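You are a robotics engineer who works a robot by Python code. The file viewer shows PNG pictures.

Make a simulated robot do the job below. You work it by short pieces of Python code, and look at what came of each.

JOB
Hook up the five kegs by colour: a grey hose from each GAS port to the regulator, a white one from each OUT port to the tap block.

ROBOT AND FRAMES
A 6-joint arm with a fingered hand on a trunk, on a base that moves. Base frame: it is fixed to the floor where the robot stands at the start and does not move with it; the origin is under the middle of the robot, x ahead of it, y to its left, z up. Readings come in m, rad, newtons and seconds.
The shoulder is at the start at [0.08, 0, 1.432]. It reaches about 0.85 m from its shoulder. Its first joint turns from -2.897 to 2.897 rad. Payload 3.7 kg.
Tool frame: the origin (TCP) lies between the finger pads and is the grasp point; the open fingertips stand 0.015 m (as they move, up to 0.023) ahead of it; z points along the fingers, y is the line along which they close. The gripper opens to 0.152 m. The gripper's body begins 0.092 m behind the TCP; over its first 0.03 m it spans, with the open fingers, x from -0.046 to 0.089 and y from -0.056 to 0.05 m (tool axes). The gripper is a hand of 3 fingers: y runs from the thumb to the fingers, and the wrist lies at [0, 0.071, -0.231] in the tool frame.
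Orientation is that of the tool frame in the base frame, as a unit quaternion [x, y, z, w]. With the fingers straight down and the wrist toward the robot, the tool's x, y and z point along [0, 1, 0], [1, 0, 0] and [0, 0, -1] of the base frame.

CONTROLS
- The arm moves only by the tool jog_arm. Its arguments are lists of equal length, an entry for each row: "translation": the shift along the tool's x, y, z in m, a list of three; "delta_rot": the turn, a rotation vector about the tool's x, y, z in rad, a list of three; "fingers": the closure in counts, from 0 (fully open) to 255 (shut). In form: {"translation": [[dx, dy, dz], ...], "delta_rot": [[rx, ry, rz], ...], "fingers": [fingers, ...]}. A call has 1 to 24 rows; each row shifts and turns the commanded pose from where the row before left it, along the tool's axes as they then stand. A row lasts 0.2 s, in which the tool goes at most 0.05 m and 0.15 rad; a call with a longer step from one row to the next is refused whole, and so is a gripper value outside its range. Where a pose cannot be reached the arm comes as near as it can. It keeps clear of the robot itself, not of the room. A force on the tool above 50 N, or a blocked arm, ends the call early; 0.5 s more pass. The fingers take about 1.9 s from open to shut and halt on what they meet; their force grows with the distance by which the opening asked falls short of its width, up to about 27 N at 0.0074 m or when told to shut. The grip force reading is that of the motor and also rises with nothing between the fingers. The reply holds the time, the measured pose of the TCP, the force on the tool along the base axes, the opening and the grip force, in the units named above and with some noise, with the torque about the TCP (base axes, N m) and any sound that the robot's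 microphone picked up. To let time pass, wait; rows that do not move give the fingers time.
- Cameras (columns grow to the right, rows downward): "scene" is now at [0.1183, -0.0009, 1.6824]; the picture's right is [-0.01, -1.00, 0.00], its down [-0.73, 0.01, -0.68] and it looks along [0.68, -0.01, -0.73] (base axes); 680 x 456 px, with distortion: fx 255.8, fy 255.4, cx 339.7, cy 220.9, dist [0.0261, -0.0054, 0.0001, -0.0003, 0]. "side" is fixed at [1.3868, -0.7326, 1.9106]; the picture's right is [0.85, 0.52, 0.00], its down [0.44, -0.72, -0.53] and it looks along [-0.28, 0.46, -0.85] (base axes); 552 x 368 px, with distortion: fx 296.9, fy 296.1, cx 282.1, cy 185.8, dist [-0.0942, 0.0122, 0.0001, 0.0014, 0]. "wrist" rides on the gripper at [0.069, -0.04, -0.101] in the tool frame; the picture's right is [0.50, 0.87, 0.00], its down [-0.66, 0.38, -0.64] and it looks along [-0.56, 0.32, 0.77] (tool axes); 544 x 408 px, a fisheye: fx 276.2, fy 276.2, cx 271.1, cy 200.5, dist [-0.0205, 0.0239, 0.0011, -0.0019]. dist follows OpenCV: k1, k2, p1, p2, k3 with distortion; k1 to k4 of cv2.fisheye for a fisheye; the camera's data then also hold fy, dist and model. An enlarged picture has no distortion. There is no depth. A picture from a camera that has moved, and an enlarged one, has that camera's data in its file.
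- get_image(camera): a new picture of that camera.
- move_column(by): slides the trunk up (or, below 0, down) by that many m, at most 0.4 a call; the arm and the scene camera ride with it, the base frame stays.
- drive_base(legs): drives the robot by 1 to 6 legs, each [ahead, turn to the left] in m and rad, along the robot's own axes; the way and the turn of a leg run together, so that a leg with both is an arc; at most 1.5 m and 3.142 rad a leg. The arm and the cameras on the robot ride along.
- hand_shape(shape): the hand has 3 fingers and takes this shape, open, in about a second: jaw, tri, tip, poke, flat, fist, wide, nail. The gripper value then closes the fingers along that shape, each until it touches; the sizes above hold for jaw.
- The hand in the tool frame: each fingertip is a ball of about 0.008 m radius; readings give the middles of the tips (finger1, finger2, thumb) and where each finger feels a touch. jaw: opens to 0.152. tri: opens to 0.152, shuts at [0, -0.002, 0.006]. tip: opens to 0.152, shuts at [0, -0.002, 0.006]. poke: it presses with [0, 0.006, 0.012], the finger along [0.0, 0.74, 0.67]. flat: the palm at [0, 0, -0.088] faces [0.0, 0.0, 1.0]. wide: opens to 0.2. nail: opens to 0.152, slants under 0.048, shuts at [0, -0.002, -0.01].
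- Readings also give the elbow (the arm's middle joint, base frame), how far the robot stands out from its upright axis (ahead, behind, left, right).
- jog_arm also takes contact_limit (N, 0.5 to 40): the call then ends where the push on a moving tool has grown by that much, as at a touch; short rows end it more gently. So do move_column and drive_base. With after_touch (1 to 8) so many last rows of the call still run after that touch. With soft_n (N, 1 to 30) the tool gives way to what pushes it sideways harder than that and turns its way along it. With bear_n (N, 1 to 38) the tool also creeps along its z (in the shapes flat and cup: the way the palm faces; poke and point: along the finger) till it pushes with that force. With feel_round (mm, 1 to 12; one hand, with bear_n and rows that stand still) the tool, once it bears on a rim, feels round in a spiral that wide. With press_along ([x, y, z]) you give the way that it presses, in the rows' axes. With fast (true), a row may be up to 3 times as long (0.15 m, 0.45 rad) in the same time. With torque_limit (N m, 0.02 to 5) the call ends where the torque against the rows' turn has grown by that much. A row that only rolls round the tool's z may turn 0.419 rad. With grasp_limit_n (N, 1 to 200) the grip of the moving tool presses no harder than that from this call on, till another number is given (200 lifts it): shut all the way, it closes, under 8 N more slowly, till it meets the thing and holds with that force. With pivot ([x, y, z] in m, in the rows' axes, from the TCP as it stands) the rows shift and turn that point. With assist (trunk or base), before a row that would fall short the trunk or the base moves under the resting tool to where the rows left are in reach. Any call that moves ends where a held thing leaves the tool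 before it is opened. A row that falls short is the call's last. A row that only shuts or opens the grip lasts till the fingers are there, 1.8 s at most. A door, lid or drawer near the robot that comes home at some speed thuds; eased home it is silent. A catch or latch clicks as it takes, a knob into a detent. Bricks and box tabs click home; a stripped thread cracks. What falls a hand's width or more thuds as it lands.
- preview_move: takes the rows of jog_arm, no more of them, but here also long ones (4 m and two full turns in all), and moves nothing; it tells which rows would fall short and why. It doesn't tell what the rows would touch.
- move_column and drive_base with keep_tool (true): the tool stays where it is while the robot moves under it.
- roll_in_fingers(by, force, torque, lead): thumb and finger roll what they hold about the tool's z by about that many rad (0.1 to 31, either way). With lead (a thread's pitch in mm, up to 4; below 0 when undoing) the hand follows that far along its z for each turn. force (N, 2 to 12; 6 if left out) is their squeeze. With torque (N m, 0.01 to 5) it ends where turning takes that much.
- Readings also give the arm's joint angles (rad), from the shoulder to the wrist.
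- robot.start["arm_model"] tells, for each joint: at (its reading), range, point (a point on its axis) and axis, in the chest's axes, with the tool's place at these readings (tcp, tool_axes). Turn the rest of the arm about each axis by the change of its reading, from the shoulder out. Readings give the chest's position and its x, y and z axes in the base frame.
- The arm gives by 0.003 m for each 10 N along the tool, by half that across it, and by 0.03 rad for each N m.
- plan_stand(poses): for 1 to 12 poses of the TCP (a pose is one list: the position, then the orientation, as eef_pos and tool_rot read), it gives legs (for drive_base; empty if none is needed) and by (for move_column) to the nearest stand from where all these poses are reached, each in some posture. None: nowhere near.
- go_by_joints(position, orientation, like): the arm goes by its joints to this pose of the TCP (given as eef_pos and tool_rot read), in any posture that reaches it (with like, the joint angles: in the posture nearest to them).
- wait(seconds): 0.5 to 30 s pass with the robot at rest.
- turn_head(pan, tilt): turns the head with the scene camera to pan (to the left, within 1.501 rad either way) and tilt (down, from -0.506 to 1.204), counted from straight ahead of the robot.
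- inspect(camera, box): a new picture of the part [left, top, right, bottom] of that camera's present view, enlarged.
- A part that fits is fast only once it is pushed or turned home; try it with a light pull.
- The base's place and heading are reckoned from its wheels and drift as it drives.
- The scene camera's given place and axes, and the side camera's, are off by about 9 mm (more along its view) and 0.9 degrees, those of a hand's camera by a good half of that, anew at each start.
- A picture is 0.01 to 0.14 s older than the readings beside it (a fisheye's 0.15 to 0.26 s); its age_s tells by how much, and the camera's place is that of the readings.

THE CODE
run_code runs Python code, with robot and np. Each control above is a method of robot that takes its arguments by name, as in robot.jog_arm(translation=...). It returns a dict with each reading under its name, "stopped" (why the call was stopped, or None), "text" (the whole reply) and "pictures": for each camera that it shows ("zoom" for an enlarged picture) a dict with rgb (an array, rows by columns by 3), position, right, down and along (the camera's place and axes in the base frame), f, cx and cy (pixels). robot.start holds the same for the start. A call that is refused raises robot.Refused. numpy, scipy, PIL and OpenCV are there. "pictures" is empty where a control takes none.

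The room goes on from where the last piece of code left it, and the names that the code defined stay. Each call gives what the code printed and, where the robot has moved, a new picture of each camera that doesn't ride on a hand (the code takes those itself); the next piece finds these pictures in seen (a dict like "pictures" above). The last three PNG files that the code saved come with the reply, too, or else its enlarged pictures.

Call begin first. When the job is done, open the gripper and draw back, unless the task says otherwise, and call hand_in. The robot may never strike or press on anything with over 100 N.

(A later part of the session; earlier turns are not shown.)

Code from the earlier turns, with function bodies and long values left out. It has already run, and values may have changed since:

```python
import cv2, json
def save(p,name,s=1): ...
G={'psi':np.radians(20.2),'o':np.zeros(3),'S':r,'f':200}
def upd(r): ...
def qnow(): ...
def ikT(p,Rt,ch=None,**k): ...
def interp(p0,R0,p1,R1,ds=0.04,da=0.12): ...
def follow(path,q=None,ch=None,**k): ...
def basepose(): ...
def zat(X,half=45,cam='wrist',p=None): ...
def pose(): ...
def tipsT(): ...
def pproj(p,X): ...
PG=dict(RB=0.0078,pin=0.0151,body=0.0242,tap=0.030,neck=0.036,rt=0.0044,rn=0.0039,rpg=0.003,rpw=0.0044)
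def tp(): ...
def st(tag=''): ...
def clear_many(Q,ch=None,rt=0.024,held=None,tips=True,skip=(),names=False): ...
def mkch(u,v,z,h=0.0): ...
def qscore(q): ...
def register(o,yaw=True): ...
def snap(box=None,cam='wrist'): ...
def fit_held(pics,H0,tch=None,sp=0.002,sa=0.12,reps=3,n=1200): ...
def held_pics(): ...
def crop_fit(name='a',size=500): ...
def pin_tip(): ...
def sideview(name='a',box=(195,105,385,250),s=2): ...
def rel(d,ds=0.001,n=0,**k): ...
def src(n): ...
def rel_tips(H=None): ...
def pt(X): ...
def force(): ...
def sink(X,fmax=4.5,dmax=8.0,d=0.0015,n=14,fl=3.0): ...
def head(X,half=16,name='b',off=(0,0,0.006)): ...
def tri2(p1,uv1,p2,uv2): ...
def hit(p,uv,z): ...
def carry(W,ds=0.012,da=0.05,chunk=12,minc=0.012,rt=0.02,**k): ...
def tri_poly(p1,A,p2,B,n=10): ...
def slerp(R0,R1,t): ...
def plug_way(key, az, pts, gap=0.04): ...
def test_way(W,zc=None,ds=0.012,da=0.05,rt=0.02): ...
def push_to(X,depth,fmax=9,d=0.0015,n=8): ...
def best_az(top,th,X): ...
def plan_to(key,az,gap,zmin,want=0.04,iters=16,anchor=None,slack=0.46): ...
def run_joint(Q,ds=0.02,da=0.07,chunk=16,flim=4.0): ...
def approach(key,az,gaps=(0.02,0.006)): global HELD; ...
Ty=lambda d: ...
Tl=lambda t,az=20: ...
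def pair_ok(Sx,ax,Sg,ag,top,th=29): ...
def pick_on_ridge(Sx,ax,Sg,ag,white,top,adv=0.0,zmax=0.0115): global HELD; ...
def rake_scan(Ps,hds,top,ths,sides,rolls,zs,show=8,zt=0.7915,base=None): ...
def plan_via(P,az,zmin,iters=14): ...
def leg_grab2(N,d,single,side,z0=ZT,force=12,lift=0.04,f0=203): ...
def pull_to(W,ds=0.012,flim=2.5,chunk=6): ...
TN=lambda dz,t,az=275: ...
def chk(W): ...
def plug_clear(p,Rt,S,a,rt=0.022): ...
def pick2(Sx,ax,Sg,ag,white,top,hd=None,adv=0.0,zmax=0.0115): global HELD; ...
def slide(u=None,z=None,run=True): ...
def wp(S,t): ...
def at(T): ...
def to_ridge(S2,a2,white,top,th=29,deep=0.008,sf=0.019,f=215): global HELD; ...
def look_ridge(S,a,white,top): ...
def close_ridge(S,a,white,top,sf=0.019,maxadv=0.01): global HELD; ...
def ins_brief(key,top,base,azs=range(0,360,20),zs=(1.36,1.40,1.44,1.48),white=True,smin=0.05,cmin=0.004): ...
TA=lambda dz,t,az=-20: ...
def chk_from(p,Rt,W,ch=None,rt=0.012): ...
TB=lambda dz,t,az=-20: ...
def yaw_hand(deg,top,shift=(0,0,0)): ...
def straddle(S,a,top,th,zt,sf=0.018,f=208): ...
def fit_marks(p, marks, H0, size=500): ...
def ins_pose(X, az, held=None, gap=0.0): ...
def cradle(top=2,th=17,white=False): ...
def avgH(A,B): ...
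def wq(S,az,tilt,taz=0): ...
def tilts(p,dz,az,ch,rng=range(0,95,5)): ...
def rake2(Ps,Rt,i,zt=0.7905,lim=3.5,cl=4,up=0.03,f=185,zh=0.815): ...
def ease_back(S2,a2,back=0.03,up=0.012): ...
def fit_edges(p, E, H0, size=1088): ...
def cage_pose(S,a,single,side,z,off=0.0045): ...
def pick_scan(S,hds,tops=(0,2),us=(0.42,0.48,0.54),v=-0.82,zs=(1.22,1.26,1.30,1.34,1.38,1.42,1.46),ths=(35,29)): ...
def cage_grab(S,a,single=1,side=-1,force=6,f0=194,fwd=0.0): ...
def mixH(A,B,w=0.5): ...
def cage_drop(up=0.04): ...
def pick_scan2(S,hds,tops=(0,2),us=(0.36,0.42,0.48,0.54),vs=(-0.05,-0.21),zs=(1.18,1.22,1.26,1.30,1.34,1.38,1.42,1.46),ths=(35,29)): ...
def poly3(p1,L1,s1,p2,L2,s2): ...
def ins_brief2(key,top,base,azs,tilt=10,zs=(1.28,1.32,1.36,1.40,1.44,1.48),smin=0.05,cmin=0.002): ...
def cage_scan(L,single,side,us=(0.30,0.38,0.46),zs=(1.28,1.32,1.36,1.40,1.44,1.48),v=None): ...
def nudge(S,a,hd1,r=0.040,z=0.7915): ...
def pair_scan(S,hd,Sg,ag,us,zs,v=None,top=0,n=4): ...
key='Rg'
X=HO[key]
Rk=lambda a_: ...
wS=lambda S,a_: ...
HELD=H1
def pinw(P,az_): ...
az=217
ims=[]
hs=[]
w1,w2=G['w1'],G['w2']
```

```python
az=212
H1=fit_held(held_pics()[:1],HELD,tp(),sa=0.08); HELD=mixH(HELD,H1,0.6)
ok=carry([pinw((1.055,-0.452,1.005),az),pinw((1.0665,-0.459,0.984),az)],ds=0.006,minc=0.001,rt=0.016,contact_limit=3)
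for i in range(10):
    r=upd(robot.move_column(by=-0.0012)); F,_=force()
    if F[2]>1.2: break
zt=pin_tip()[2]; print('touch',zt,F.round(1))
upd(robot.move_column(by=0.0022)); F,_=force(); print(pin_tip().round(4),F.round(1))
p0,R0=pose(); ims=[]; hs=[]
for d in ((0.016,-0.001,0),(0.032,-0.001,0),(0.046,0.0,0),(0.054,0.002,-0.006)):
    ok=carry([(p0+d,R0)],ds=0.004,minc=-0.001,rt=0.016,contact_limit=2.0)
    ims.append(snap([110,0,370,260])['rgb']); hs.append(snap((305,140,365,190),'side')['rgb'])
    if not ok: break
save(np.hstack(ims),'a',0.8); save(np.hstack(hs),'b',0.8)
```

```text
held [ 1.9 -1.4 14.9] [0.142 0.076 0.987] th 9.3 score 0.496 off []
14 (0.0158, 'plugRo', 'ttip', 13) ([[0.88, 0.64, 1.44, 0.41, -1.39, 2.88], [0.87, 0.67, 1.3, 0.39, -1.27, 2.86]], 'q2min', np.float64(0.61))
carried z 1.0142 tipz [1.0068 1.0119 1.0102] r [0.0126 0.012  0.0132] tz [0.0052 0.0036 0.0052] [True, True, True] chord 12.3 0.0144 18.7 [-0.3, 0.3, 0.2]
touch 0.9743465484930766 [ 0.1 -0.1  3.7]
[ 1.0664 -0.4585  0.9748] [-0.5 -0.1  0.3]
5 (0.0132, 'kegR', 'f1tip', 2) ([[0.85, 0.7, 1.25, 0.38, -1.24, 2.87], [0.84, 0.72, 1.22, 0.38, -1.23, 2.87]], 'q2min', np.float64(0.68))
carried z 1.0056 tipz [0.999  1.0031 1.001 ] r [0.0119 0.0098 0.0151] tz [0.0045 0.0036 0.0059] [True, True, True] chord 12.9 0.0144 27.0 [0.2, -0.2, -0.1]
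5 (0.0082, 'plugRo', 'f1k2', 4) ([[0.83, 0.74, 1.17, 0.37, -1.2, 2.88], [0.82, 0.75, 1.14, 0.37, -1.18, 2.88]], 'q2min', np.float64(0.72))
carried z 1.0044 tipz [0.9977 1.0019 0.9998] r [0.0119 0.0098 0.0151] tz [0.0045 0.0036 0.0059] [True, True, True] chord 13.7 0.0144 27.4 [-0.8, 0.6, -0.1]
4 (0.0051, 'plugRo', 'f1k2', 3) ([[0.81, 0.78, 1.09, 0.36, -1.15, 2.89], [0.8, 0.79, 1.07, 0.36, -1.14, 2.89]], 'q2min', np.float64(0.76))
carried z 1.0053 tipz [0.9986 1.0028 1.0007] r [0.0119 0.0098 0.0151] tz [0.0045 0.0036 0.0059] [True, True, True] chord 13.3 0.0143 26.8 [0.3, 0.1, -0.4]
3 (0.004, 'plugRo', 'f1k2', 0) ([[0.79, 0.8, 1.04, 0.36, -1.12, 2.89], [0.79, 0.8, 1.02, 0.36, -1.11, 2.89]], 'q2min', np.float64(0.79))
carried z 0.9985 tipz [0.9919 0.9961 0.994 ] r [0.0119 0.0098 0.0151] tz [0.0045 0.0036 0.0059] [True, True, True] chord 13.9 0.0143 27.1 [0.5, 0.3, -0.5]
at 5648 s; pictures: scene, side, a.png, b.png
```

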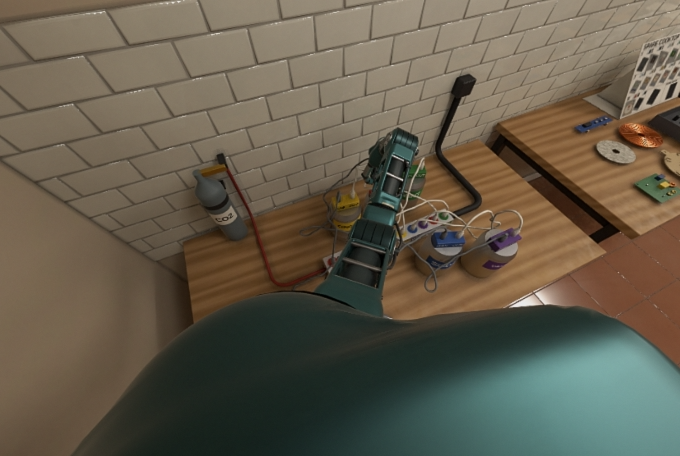

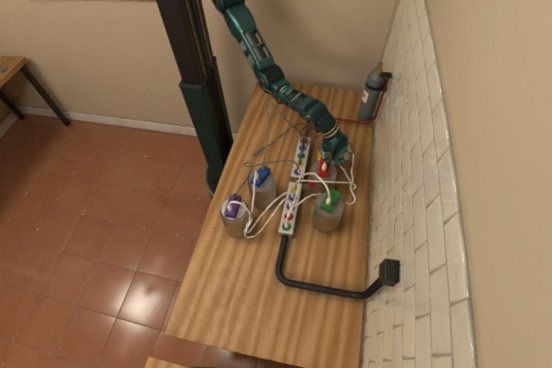

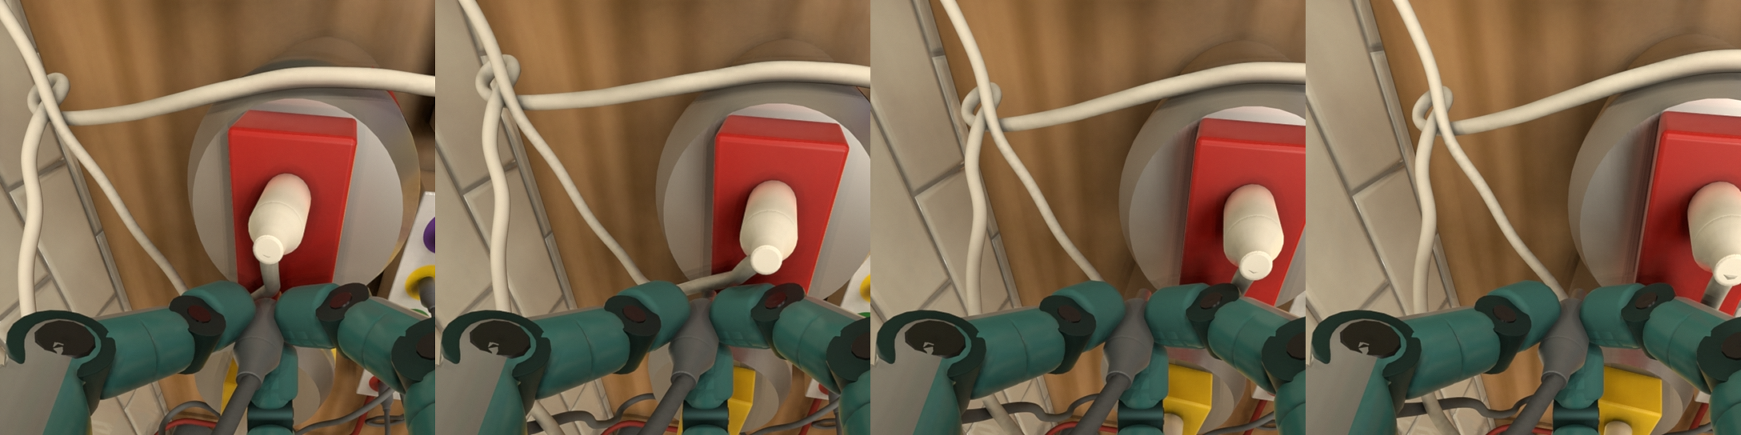

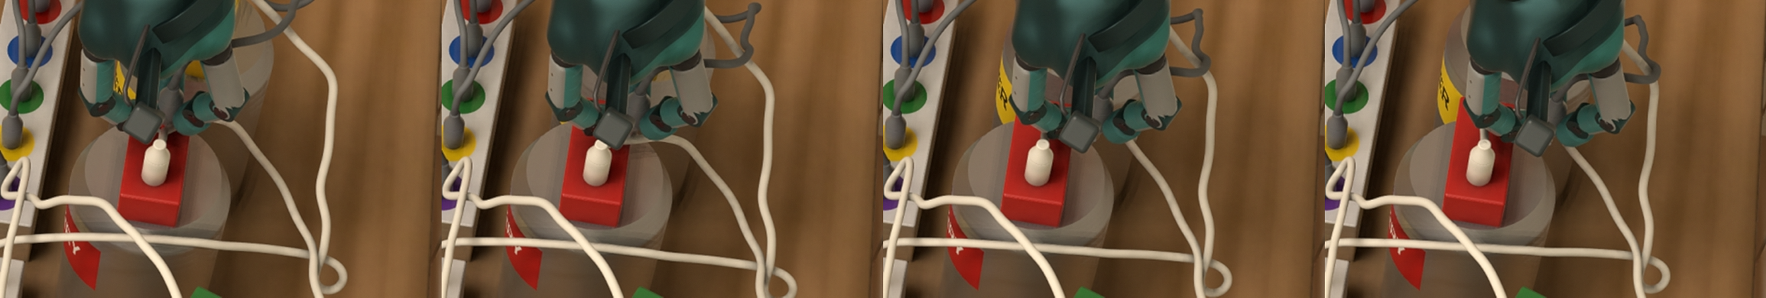

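```python
ok=carry([pinw((1.122,-0.450,1.005),217),pinw((1.085,-0.440,1.012),217),pinw((1.055,-0.440,1.012),217)],ds=0.008,minc=0.001,rt=0.016,contact_limit=3)
w1=zat(np.array([1.09,-0.465,0.985]),70); G['w1']=w1; save(w1,'a',1.5)
H1=fit_held(held_pics()[:1],HELD,tp(),sa=0.1); rel_tips(H1); crop_fit('b'); print(tp())
sideview('c',(295,140,375,215),1.6)
```

```text
14 (0.01, 'plugRo', 'f1k2', 0) ([[0.81, 0.77, 1.25, 0.4, -1.32, 2.85], [0.87, 0.67, 1.46, 0.43, -1.44, 2.85]], 'q2min', np.float64(0.67))
carried z 1.0411 tipz [1.0357 1.0386 1.0365] r [0.0099 0.0098 0.0151] tz [0.0036 0.0036 0.0059] [True, True, True] chord 13.9 0.0143 26.8 [-0.3, 0.3, -0.4]
held [ 1.  -1.9 15.2] [0.099 0.101 0.99 ] th 8.1 score 0.475 off []
tips (behind shoulder, left, up) mm [[10.1, -2.3, 11.4], [11.8, -10.9, -3.5], [10.6, 10.7, -5.8]]
[[0.0067, 0.002, 0.0053], [-0.0059, 0.0024, 0.0034], [0.0003, -0.0099, 0.0053]]
at 5654 s; pictures: scene, side, a.png, b.png, c.png
```

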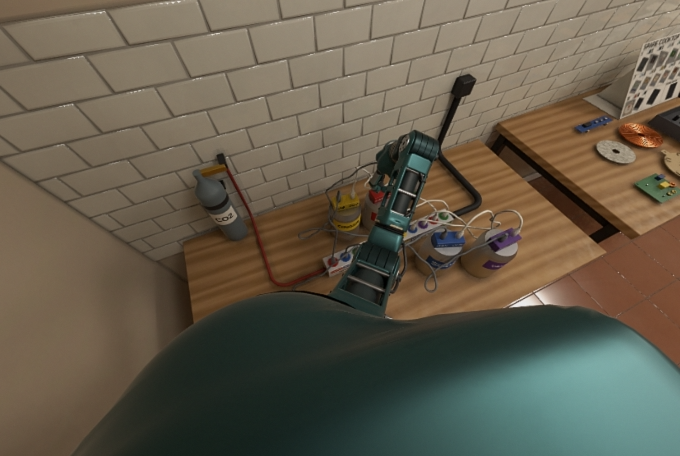

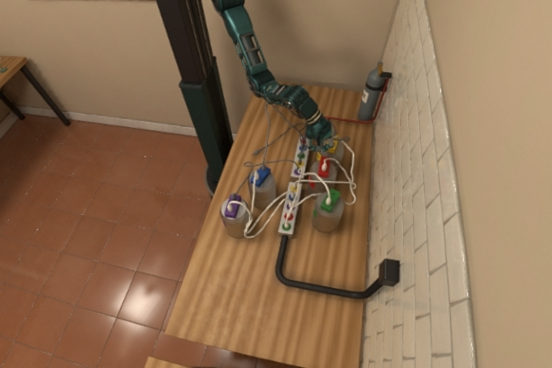

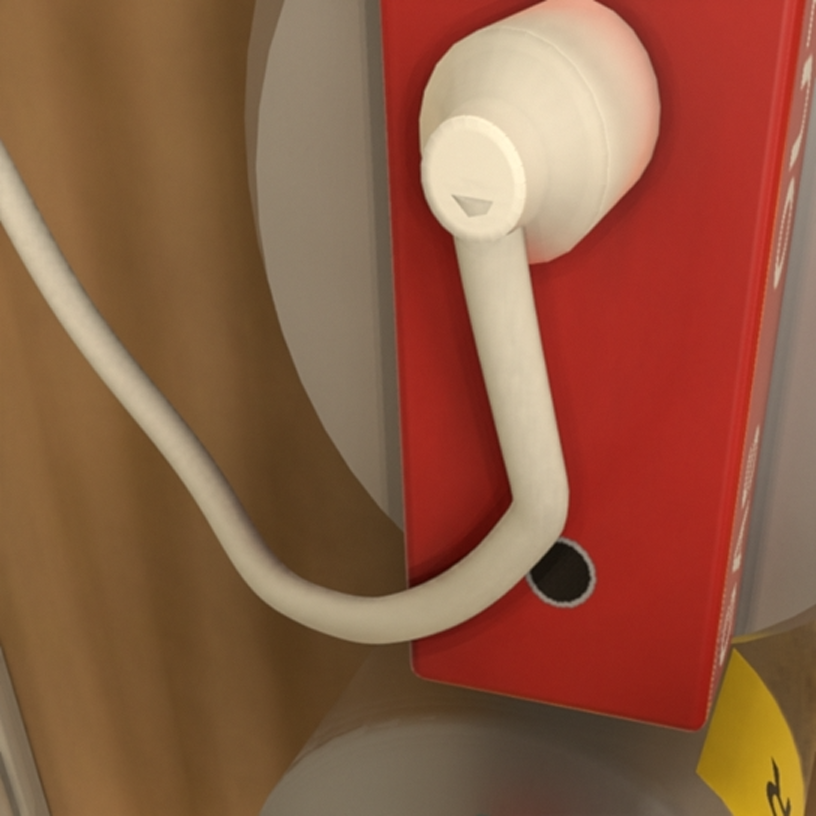

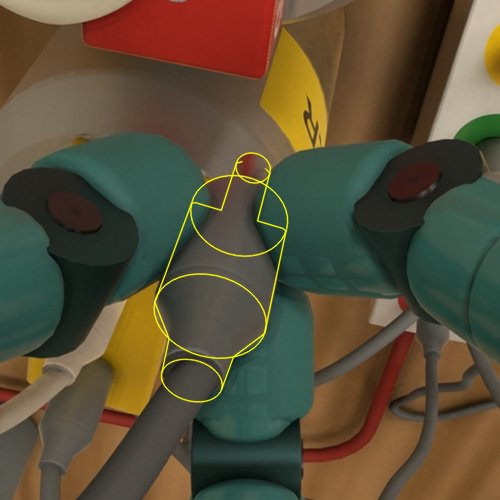

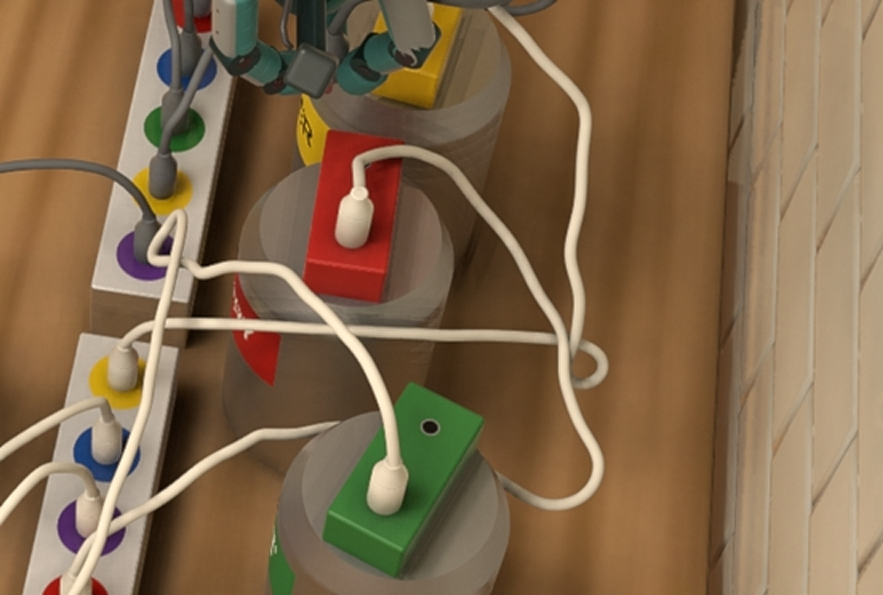

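```python
HELD=mixH(HELD,H1,0.7)
X2=hit(w1,np.array((561,573))/1.5,X[2]); print((X2-X)*1000); register({key:X2})
az=246
for z in (1.36,1.38,1.40):
    ch=mkch(basepose()[0],basepose()[1],z)
    for P in (X+[-0.025,0,0.002],X+[0,0,0.001],X+[0,0,-0.015]):
        Q=[q for q in ikT(*pinw(P,az),ch) if q[4]<0]; print(z,[(round(float(qscore(q)),2),q.round(2).tolist(),clear_many(q[None],ch,rt=0.014,tips=False,names=True)[:3]) for q in Q])
slide(z=1.39)
ok=carry([pinw(X+[-0.03,0.006,0.03],235),pinw(X+[-0.03,0.002,0.004],az),pinw(X+[-0.022,0.0,0.002],az)],ds=0.006,minc=0.001,rt=0.014,contact_limit=3)
H1=fit_held(held_pics()[:1],HELD,tp(),sa=0.08); rel_tips(H1); crop_fit('b'); print(pt(X))
save(snap([150,40,390,280]),'a',1.5)
```

```text
[0.54854351 0.65753824 0.        ]
registered 1 shift [0.5 0.7] yaw 0.0 res 0.0
1.36 [(0.42, [0.9, 0.8, 1.21, 0.71, -1.59, 2.35], (0.0386, 'plugRo', 'f1m'))]
1.36 [(0.45, [0.86, 0.86, 1.09, 0.69, -1.52, 2.34], (0.0185, 'plugRo', 'f1m'))]
1.36 [(0.43, [0.86, 0.84, 1.06, 0.69, -1.48, 2.31], (0.0085, 'plugRo', 'f1m'))]
1.38 [(0.46, [0.9, 0.78, 1.17, 0.71, -1.54, 2.32], (0.0386, 'plugRo', 'f1m'))]
1.38 [(0.42, [0.86, 0.84, 1.05, 0.69, -1.47, 2.3], (0.0185, 'plugRo', 'f1m'))]
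1.38 [(0.39, [0.86, 0.83, 1.01, 0.7, -1.43, 2.27], (0.0085, 'plugRo', 'f1m'))]
1.4 [(0.48, [0.9, 0.77, 1.13, 0.71, -1.5, 2.28], (0.0386, 'plugRo', 'f1m'))]
1.4 [(0.39, [0.86, 0.83, 1.0, 0.7, -1.42, 2.26], (0.0185, 'plugRo', 'f1m'))]
1.4 [(0.35, [0.86, 0.82, 0.95, 0.7, -1.38, 2.22], (0.0085, 'plugRo', 'f1m'))]
slide (0.0645, 'plugRo', 'tm', 0) [ 0.87  0.68  1.47  0.43 -1.47  2.86]
slid z 1.0416 tipz [1.0362 1.039  1.037 ] r [0.0099 0.0098 0.0151] tz [0.0036 0.0036 0.0059] [True, True, True] chord 13.5 0.0143 27.2 [-0.8, 0.0, -0.1]
[ 0.558 -0.08   0.02 ] [ 0.559 -0.08   1.392] [-0.0001 -0.0001  0.0005]
14 (0.0183, 'kegR', 'f1tip', 13) ([[0.91, 0.73, 1.33, 0.63, -1.53, 2.49], [0.92, 0.78, 1.13, 0.71, -1.51, 2.29]], 'q2min', np.float64(0.68))
carried z 1.0076 tipz [1.0026 1.0046 1.0032] r [0.0099 0.0098 0.0151] tz [0.0036 0.0036 0.0059] [True, True, True] chord 12.9 0.0143 26.9 [-1.4, -0.7, -0.1]
held [ 0.9 -1.1 16.3] [0.094 0.12  0.988] th 8.8 score 0.488 off []
tips (behind shoulder, left, up) mm [[11.1, -1.8, 11.4], [12.7, -10.4, -3.6], [12.0, 11.3, -5.9]]
[-21.7  -0.3   2.8]
at 5659 s; pictures: scene, side, b.png, a.png
```

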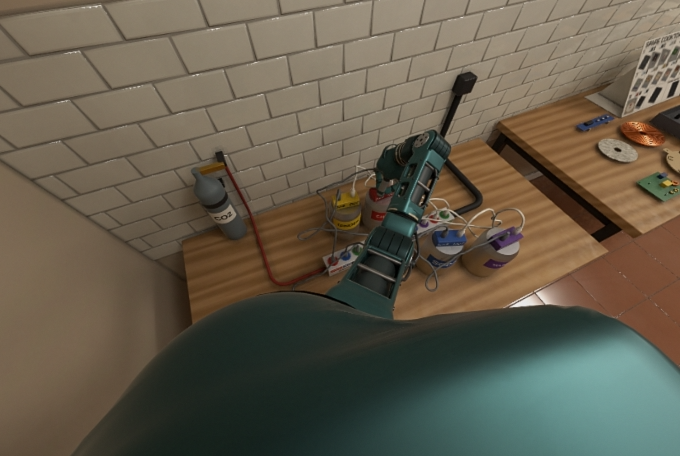

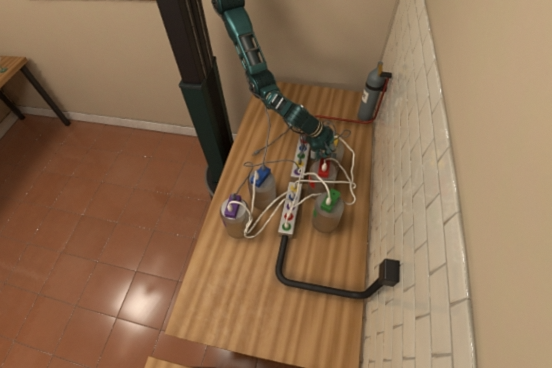

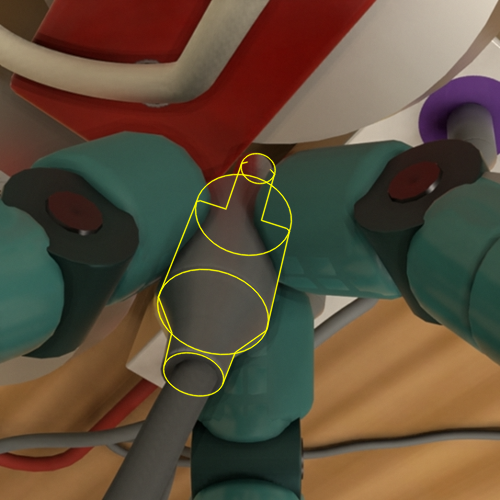

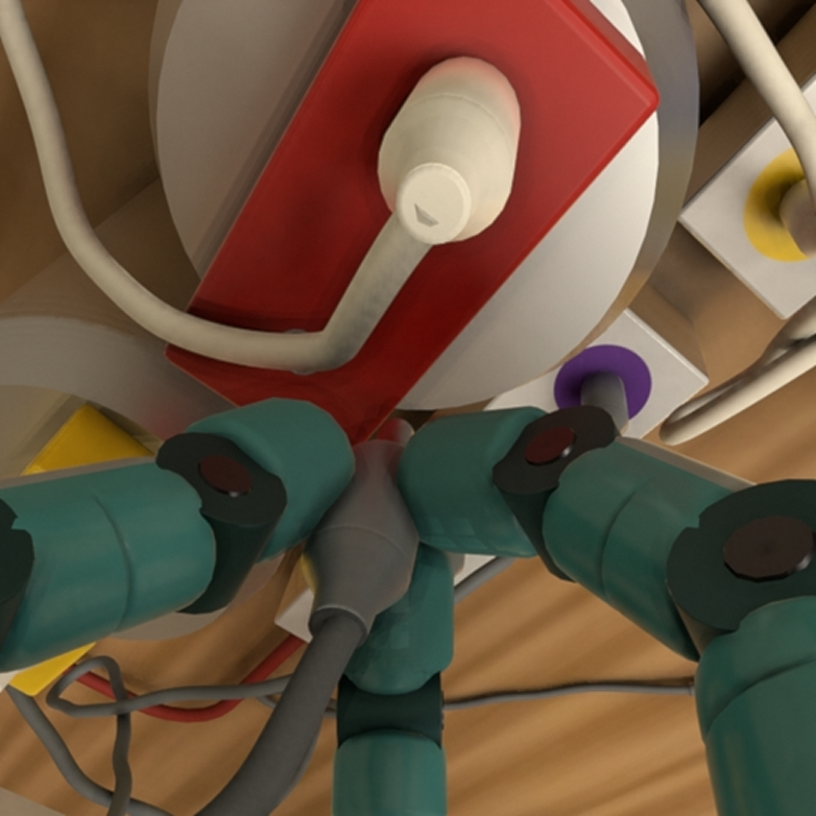

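```python
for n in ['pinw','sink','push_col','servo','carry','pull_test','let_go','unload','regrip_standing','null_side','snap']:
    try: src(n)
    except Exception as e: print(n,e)
print(HELD, X, az)
print(pin_tip()-X)
snap([150,40,390,280])
```

```text
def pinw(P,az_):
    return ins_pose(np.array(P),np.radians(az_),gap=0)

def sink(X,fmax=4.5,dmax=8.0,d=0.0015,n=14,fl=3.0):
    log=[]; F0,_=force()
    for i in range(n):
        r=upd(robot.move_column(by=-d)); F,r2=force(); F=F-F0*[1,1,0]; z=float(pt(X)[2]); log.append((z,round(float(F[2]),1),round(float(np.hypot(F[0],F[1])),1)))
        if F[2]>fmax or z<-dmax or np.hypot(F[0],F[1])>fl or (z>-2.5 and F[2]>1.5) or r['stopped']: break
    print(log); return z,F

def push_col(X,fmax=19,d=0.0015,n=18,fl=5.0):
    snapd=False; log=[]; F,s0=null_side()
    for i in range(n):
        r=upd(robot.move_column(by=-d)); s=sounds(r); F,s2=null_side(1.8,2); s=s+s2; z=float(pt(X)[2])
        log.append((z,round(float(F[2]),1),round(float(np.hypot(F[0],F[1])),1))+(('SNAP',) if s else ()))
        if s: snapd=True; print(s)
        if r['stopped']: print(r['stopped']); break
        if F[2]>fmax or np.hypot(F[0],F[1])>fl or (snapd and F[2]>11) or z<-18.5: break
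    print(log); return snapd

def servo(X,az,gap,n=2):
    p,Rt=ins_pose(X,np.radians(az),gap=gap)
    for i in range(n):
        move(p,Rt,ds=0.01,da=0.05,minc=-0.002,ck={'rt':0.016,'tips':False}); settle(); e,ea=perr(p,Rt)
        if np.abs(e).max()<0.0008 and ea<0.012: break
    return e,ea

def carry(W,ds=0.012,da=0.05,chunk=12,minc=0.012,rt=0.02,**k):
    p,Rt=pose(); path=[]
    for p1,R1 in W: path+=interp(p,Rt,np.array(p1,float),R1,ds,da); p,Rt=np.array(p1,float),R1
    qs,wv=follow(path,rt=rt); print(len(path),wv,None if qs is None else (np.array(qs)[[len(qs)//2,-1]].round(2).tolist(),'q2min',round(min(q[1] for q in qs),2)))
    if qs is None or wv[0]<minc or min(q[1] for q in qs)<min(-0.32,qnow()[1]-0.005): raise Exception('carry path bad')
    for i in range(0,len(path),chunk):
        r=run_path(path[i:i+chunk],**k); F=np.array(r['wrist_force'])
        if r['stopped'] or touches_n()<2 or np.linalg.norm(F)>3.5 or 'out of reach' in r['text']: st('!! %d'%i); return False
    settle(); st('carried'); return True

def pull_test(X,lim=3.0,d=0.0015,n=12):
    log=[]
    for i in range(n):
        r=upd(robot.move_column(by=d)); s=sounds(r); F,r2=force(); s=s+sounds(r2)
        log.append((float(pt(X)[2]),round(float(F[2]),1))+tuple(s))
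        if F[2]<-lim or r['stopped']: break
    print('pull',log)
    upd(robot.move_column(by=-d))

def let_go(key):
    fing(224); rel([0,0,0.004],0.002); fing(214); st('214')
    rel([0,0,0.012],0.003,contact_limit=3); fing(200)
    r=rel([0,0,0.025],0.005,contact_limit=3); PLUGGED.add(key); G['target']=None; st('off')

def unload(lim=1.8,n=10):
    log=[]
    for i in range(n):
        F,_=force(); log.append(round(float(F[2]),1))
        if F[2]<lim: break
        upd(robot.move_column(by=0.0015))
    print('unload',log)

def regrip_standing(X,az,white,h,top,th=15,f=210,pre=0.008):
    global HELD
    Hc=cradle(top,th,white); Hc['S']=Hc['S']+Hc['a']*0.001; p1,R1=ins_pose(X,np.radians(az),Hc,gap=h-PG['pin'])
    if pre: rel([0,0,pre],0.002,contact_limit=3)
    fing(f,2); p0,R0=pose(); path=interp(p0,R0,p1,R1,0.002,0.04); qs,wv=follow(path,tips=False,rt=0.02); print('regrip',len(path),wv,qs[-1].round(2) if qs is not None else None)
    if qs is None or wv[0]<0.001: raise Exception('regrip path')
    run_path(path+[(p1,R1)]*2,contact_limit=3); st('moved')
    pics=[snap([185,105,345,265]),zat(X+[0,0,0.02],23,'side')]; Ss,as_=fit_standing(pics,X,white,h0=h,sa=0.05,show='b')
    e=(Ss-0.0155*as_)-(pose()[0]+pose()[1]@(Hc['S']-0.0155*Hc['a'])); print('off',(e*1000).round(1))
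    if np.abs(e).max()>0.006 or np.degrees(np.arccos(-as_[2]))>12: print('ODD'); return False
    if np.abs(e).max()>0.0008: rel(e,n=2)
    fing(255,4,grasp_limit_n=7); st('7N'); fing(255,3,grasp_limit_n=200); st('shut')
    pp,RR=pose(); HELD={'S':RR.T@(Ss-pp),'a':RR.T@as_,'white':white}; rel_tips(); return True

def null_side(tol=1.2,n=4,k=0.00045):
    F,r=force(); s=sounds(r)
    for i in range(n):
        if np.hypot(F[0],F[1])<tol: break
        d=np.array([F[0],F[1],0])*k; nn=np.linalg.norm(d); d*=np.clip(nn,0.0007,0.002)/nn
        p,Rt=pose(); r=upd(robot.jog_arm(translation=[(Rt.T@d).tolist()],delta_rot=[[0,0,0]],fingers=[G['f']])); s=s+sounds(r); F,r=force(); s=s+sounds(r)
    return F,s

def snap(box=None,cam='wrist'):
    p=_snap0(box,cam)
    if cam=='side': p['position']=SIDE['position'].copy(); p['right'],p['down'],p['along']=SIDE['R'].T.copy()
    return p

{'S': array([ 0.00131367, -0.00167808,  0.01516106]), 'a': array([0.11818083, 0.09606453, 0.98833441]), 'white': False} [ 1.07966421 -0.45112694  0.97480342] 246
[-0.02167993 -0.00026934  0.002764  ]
at 5659 s; pictures: 7462_zoom.png
```

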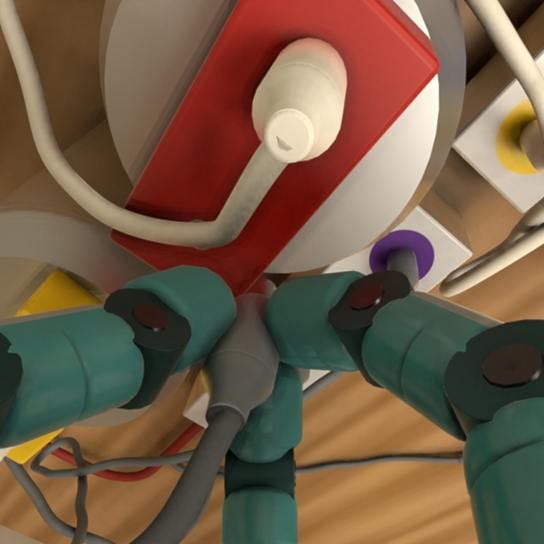

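```python
print(PG)
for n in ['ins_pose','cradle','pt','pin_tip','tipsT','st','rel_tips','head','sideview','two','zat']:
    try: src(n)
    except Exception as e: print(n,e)
print((np.array(tipsT())-X).round(4))
print((np.array(tipsT())-pin_tip()).round(4))
head(X+[0,0,0.02],0.07,'a')
zat(X+[0,0,0.02],30,'side')
```

```text
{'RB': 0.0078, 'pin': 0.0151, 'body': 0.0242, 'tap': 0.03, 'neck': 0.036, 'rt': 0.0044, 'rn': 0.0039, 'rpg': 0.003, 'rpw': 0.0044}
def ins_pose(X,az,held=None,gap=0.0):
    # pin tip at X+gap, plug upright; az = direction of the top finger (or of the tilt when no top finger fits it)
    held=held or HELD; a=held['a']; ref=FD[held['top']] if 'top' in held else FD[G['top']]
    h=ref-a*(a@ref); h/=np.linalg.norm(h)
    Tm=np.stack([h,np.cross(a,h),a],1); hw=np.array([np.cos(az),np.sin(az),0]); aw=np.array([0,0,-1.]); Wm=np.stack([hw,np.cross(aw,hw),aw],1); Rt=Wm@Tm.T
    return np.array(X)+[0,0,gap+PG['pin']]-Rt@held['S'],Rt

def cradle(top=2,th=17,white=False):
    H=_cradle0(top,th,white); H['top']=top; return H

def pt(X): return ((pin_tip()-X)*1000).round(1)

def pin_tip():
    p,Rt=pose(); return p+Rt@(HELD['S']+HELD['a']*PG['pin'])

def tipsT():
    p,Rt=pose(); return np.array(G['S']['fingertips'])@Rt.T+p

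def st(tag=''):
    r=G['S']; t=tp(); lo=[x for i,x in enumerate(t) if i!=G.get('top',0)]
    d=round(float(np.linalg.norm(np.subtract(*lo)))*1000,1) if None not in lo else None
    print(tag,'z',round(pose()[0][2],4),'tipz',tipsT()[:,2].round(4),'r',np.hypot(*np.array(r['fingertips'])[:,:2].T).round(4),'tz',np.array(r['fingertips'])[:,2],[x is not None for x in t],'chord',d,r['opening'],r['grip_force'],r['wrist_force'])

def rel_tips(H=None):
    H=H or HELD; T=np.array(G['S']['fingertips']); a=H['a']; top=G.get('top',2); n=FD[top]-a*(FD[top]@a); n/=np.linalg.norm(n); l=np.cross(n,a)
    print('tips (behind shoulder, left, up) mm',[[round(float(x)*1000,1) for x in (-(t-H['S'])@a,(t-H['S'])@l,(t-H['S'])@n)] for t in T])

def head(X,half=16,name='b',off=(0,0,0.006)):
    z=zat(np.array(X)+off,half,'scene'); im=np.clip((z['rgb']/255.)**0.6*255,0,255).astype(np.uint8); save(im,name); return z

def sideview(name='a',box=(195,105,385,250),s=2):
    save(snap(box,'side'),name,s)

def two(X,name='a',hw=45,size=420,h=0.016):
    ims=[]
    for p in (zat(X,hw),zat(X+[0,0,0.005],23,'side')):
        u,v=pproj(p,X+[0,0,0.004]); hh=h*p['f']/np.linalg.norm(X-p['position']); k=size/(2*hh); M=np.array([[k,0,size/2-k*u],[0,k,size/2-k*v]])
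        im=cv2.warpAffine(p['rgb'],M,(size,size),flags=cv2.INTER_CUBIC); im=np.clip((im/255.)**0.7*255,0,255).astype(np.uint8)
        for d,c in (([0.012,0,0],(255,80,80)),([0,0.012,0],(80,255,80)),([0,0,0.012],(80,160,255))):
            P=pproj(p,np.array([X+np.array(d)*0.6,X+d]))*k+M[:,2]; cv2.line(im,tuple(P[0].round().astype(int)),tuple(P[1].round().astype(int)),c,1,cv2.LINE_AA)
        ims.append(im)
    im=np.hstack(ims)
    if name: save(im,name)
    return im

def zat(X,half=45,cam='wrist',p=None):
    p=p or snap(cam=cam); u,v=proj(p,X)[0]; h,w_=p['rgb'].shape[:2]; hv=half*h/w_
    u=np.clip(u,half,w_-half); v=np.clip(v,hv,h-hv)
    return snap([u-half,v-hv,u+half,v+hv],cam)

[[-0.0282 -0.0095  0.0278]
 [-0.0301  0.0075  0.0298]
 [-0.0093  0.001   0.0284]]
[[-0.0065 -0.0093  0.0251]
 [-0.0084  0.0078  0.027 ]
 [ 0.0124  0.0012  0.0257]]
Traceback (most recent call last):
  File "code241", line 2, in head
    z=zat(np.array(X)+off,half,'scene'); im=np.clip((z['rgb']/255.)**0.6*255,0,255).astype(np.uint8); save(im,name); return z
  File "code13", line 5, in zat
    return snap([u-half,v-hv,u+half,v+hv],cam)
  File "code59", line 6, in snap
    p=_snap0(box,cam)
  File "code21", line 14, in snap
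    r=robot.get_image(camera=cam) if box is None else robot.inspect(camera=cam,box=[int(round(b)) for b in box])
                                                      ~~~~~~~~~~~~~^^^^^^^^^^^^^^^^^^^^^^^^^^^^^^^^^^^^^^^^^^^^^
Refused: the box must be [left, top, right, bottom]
at 5659 s; pictures: none, as the robot has not moved
```

```python
print(qnow().round(2))
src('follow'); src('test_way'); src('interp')
p0,R0=pose()
for a2 in (200,215,230,246,260,275):
    p1,R1=pinw(X+[-0.0217,0,0.003],a2); path=interp(p0,R0,p1,R1,0.004,0.05); p2,R2=pinw(X+[0,0,0.001],a2); path+=interp(p1,R1,p2,R2,0.004,0.05)
    qs,wv=follow(path,tips=False,rt=0.02); print(a2,wv,None if qs is None else qs[-1].round(2))
z=zat(X+[0,0,0.02],30,'side')
```

```text
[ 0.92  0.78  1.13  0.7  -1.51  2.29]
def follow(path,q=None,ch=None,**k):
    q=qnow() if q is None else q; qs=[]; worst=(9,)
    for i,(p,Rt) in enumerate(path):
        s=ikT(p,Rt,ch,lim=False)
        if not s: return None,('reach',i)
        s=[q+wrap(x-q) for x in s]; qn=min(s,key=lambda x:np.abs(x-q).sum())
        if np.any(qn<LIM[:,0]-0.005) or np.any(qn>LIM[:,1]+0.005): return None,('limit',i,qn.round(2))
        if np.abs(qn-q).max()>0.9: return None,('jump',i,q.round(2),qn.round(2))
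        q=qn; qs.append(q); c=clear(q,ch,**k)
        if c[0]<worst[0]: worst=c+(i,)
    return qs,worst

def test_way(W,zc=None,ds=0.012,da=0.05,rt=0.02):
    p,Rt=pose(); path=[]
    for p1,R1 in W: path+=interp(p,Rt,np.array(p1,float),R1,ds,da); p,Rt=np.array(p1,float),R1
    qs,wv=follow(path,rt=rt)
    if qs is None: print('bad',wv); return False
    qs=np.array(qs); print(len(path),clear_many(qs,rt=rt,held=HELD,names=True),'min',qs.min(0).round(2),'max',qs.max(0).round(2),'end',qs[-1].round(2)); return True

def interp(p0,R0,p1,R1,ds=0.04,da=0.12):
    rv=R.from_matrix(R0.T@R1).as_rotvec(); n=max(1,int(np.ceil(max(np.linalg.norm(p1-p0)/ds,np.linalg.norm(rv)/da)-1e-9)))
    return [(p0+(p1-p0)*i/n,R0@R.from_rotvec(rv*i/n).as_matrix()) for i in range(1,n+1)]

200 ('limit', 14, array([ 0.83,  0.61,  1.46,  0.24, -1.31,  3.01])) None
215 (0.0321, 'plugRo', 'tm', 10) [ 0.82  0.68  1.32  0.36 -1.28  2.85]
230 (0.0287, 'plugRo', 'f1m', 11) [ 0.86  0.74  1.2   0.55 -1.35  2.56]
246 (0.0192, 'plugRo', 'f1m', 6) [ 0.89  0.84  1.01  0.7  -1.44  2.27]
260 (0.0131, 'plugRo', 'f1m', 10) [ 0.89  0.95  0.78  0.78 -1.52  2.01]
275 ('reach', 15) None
at 5659 s; pictures: 7465_zoom.png
```

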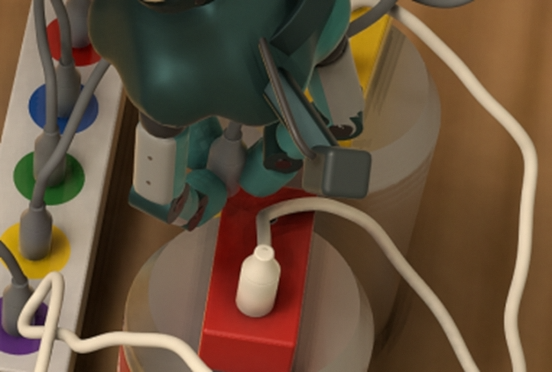

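```python
az=215
ok=carry([pinw(X+[-0.0217,0,0.003],az)],ds=0.004,da=0.06,minc=0.004,rt=0.016)
print(pt(X))
if ok:
    ok=carry([pinw(X+[-0.010,0.001,0.0018],az),pinw(X+[0,0,0.0013],az)],ds=0.002,da=0.05,minc=0.002,rt=0.016,contact_limit=2.5)
print(pt(X)); 
p=snap([150,60,390,300]); z=zat(X+[0,0,0.02],23,'side')
```

```text
10 (0.0194, 'kegR', 'f1tip', 0) ([[0.89, 0.69, 1.32, 0.53, -1.39, 2.61], [0.86, 0.64, 1.41, 0.38, -1.34, 2.84]], 'q2min', np.float64(0.64))
carried z 1.0077 tipz [1.0027 1.0048 1.0034] r [0.0099 0.0098 0.0151] tz [0.0036 0.0036 0.0059] [True, True, True] chord 12.6 0.0143 27.0 [-0.7, 0.1, -0.2]
[-22.3  -0.3   2.9]
13 (0.015, 'kegR', 'f1tip', 12) ([[0.84, 0.66, 1.37, 0.37, -1.31, 2.84], [0.82, 0.68, 1.32, 0.36, -1.28, 2.85]], 'q2min', np.float64(0.64))
carried z 1.0064 tipz [1.0014 1.0034 1.002 ] r [0.0099 0.0098 0.0151] tz [0.0036 0.0036 0.0059] [True, True, True] chord 13.9 0.0141 27.0 [0.9, 0.5, -0.7]
[ 0.7 -0.2  1.5]
at 5666 s; pictures: scene, side, 7471_zoom.png, 7473_zoom.png
```

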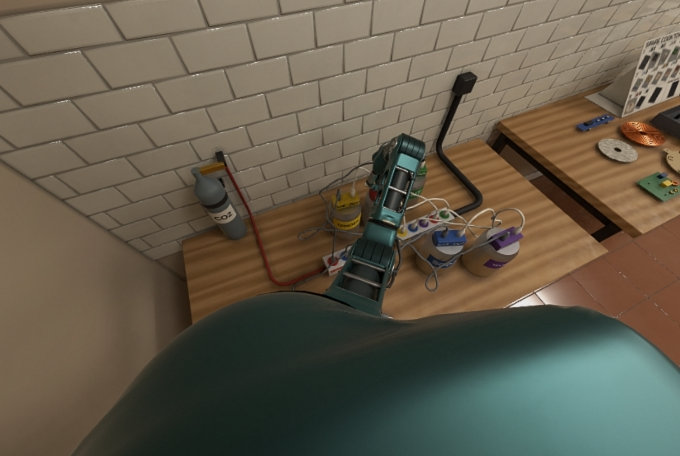

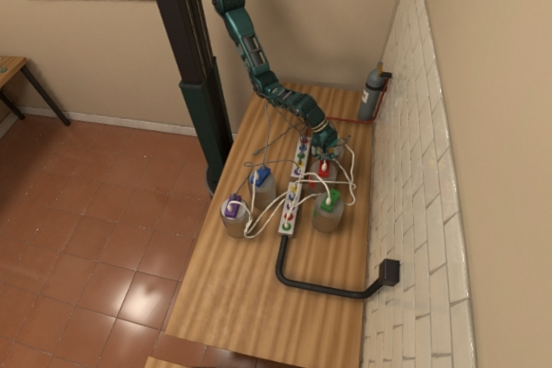

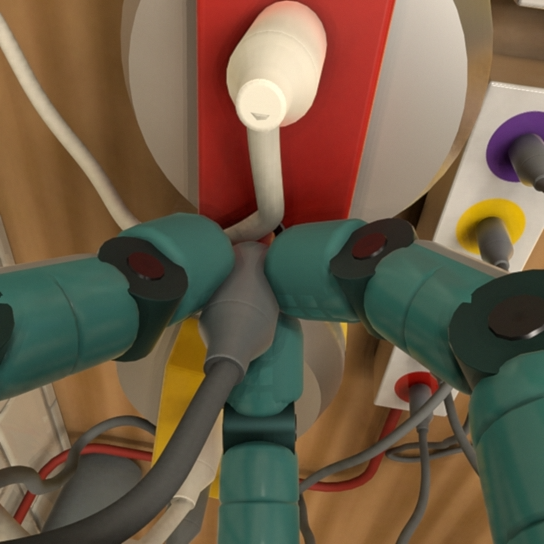

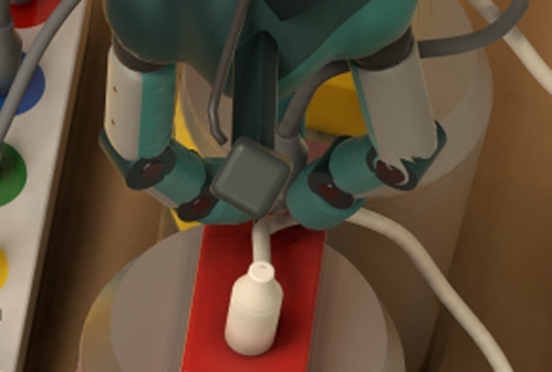

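```python
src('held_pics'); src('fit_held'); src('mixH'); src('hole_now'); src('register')
p=snap([225,135,305,195]); im=np.clip((p['rgb']/255.)**0.6*255,0,255).astype(np.uint8).copy()
for P,c in ((X,(0,255,0)),(pin_tip(),(0,255,255))):
    u,v=pproj(p,P); cv2.circle(im,(int(u),int(v)),4,c,1)
save(im,'a')
```

```text
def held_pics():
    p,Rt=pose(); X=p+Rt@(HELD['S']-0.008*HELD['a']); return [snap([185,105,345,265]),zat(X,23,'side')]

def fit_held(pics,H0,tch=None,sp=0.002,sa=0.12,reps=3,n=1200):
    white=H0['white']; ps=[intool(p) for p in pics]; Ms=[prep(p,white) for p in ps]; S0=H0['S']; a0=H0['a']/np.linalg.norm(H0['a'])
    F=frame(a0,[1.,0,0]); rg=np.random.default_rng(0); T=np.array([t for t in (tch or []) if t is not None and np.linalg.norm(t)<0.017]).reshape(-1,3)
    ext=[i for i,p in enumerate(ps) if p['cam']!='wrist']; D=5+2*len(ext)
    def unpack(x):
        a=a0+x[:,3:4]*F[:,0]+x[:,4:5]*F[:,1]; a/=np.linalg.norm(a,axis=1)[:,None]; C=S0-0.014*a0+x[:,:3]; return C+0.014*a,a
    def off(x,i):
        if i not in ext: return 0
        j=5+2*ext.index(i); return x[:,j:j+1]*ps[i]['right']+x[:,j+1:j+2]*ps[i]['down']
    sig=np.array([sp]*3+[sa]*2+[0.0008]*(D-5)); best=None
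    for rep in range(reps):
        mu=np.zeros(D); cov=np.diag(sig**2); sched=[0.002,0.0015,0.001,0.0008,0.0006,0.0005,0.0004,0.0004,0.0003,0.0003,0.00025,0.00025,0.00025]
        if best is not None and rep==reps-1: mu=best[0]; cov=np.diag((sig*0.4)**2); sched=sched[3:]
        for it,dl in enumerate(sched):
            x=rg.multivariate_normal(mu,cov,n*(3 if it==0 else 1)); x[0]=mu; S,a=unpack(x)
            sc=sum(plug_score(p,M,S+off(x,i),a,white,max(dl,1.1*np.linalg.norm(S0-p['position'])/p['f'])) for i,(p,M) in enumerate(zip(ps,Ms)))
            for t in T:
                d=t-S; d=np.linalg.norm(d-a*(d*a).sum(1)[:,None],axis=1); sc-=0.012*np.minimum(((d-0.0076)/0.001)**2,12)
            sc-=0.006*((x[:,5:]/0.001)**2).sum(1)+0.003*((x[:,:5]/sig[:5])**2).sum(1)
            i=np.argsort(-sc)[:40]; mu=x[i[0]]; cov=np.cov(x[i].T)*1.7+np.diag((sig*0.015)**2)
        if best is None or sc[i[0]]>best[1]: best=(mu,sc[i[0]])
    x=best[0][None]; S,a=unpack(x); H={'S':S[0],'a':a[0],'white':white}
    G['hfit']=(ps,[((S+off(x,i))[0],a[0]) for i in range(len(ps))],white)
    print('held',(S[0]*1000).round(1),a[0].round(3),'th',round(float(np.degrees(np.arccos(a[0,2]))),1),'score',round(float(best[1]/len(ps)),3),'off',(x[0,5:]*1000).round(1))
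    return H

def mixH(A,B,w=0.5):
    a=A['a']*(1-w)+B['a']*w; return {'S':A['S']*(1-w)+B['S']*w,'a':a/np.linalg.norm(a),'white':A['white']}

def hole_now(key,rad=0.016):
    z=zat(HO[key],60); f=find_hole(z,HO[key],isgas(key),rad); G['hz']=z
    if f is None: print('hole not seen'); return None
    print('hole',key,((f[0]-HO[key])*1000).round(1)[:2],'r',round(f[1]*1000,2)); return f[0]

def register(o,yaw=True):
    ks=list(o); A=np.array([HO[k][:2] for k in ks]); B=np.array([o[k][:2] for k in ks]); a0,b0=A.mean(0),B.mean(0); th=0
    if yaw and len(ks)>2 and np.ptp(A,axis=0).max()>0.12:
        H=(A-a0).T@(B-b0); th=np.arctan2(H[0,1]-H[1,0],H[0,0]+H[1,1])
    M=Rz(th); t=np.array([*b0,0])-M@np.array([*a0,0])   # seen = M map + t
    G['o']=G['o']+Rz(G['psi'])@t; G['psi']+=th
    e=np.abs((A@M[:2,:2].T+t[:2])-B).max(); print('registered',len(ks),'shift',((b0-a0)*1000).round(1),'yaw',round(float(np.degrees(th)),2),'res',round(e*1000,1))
at 5666 s; pictures: a.png
```

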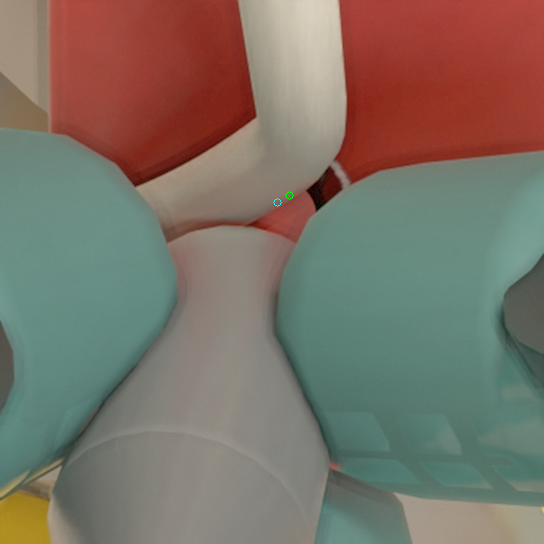

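```python
rel([-0.0008,0.0002,0],n=2); print(pt(X))
z_,F=sink(X,fmax=2.5,dmax=2.2,d=0.0013,n=5,fl=2.5); print(pt(X),F); st()
p=snap([205,115,325,205]); im=np.clip((p['rgb']/255.)**0.6*255,0,255).astype(np.uint8).copy()
for P,c in ((X,(0,255,0)),(pin_tip(),(0,255,255))):
    u,v=pproj(p,P); cv2.circle(im,(int(u),int(v)),4,c,1)
save(im,'a')
```

```text
[-0.6  0.1  0.7]
[(-0.1, -0.0, 0.5), (-2.1, -0.3, 0.1), (-2.2, -0.0, 0.3), (-3.8, 0.4, 1.0)]
[-1.6 -0.1 -3.8] [-0.19 -0.94  0.38]
 z 1.0011 tipz [0.9961 0.9981 0.9967] r [0.0099 0.0098 0.0151] tz [0.0036 0.0036 0.0059] [True, True, True] chord 13.0 0.0142 27.1 [0.7, -1.2, 0.7]
at 5673 s; pictures: scene, side, a.png
```

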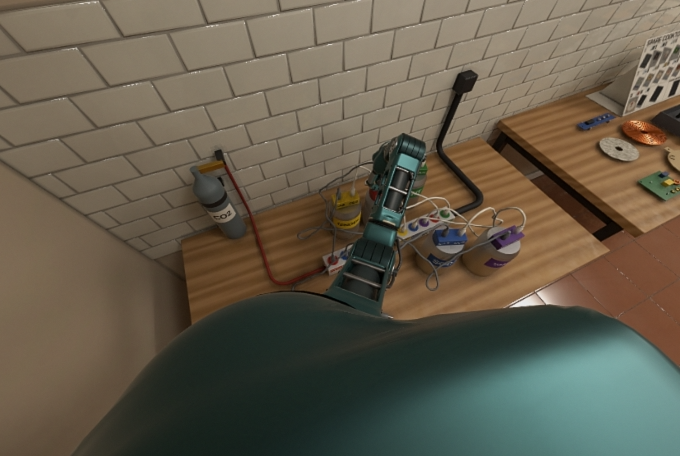

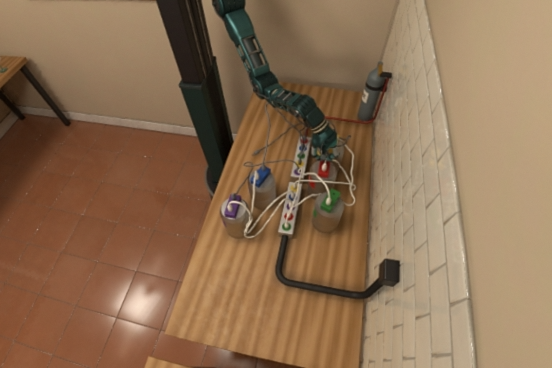

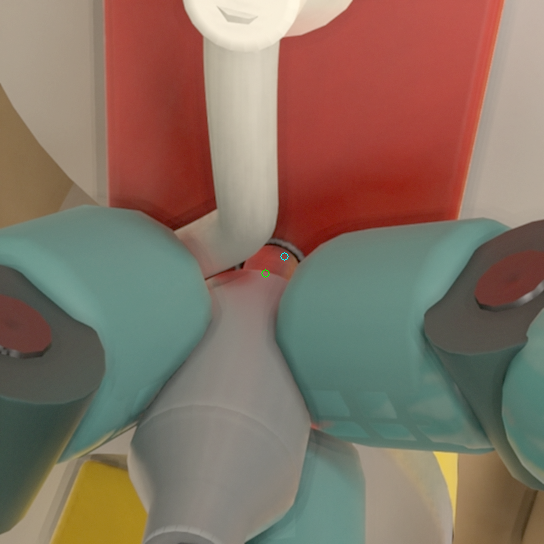

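```python
Xp=X+[-0.0008,-0.0003,-0.0036]
ims=[]
for a2 in (226,237,248,258):
    ok=carry([pinw(Xp,a2)],ds=0.002,da=0.05,minc=-0.002,rt=0.016,contact_limit=2.5); az=a2
    F,_=force(); print(a2,pt(X),F)
    if not ok or np.hypot(F[0],F[1])>2.2: break
    if np.hypot(F[0],F[1])>1.2: Xp=Xp+np.array([F[0],F[1],0])*0.0004
p=snap([175,85,355,235]); im=np.clip((p['rgb']/255.)**0.7*255,0,255).astype(np.uint8).copy(); save(im,'a')
z=zat(X+[0,0,0.01],23,'side'); save(np.clip((z['rgb']/255.)**0.7*255,0,255).astype(np.uint8),'b')
```

```text
4 (0.01, 'kegR', 'f1tip', 0) ([[0.85, 0.71, 1.27, 0.47, -1.32, 2.69], [0.85, 0.73, 1.24, 0.5, -1.33, 2.64]], 'q2min', np.float64(0.69))
carried z 1.0012 tipz [0.9961 0.9982 0.9968] r [0.0099 0.0098 0.0151] tz [0.0036 0.0036 0.0059] [True, True, True] chord 14.2 0.0142 26.8 [-1.4, -1.8, 0.4]
226 [-0.  -0.8 -3.7] [-1.49 -1.03  0.33]
4 (0.0099, 'kegR', 'f1tip', 0) ([[0.87, 0.77, 1.16, 0.59, -1.38, 2.49], [0.88, 0.78, 1.13, 0.62, -1.39, 2.44]], 'q2min', np.float64(0.74))
carried z 1.0011 tipz [0.9961 0.9981 0.9967] r [0.0099 0.0098 0.0151] tz [0.0036 0.0036 0.0059] [True, True, True] chord 12.7 0.0142 26.8 [0.9, -0.9, 1.0]
237 [-0.7 -0.  -3.8] [ 0.9  -0.73 -0.01]
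4 (0.0051, 'plugRo', 'f1k2', 3) ([[0.89, 0.83, 1.03, 0.69, -1.44, 2.29], [0.89, 0.85, 0.99, 0.71, -1.46, 2.24]], 'q2min', np.float64(0.8))
carried z 1.0016 tipz [0.9966 0.9985 0.9971] r [0.0099 0.0098 0.0151] tz [0.0036 0.0036 0.0059] [True, True, True] chord 14.8 0.0139 26.7 [2.1, 0.7, 0.8]
248 [-1.9 -1.  -3.3] [ 1.76 -0.17  0.47]
4 (-0.0011, 'plugRo', 'f1k2', 3) ([[0.89, 0.91, 0.87, 0.76, -1.5, 2.1], [0.89, 0.93, 0.82, 0.77, -1.51, 2.05]], 'q2min', np.float64(0.86))
carried z 1.0012 tipz [0.9961 0.9993 0.9968] r [0.0099 0.0098 0.0164] tz [0.0036 0.0026 0.0059] [True, True, True] chord 13.1 0.0139 26.3 [0.9, -0.2, 0.9]
258 [-0.8 -1.1 -3.4] [ 0.57 -0.33  0.36]
at 5683 s; pictures: scene, side, a.png, b.png
```

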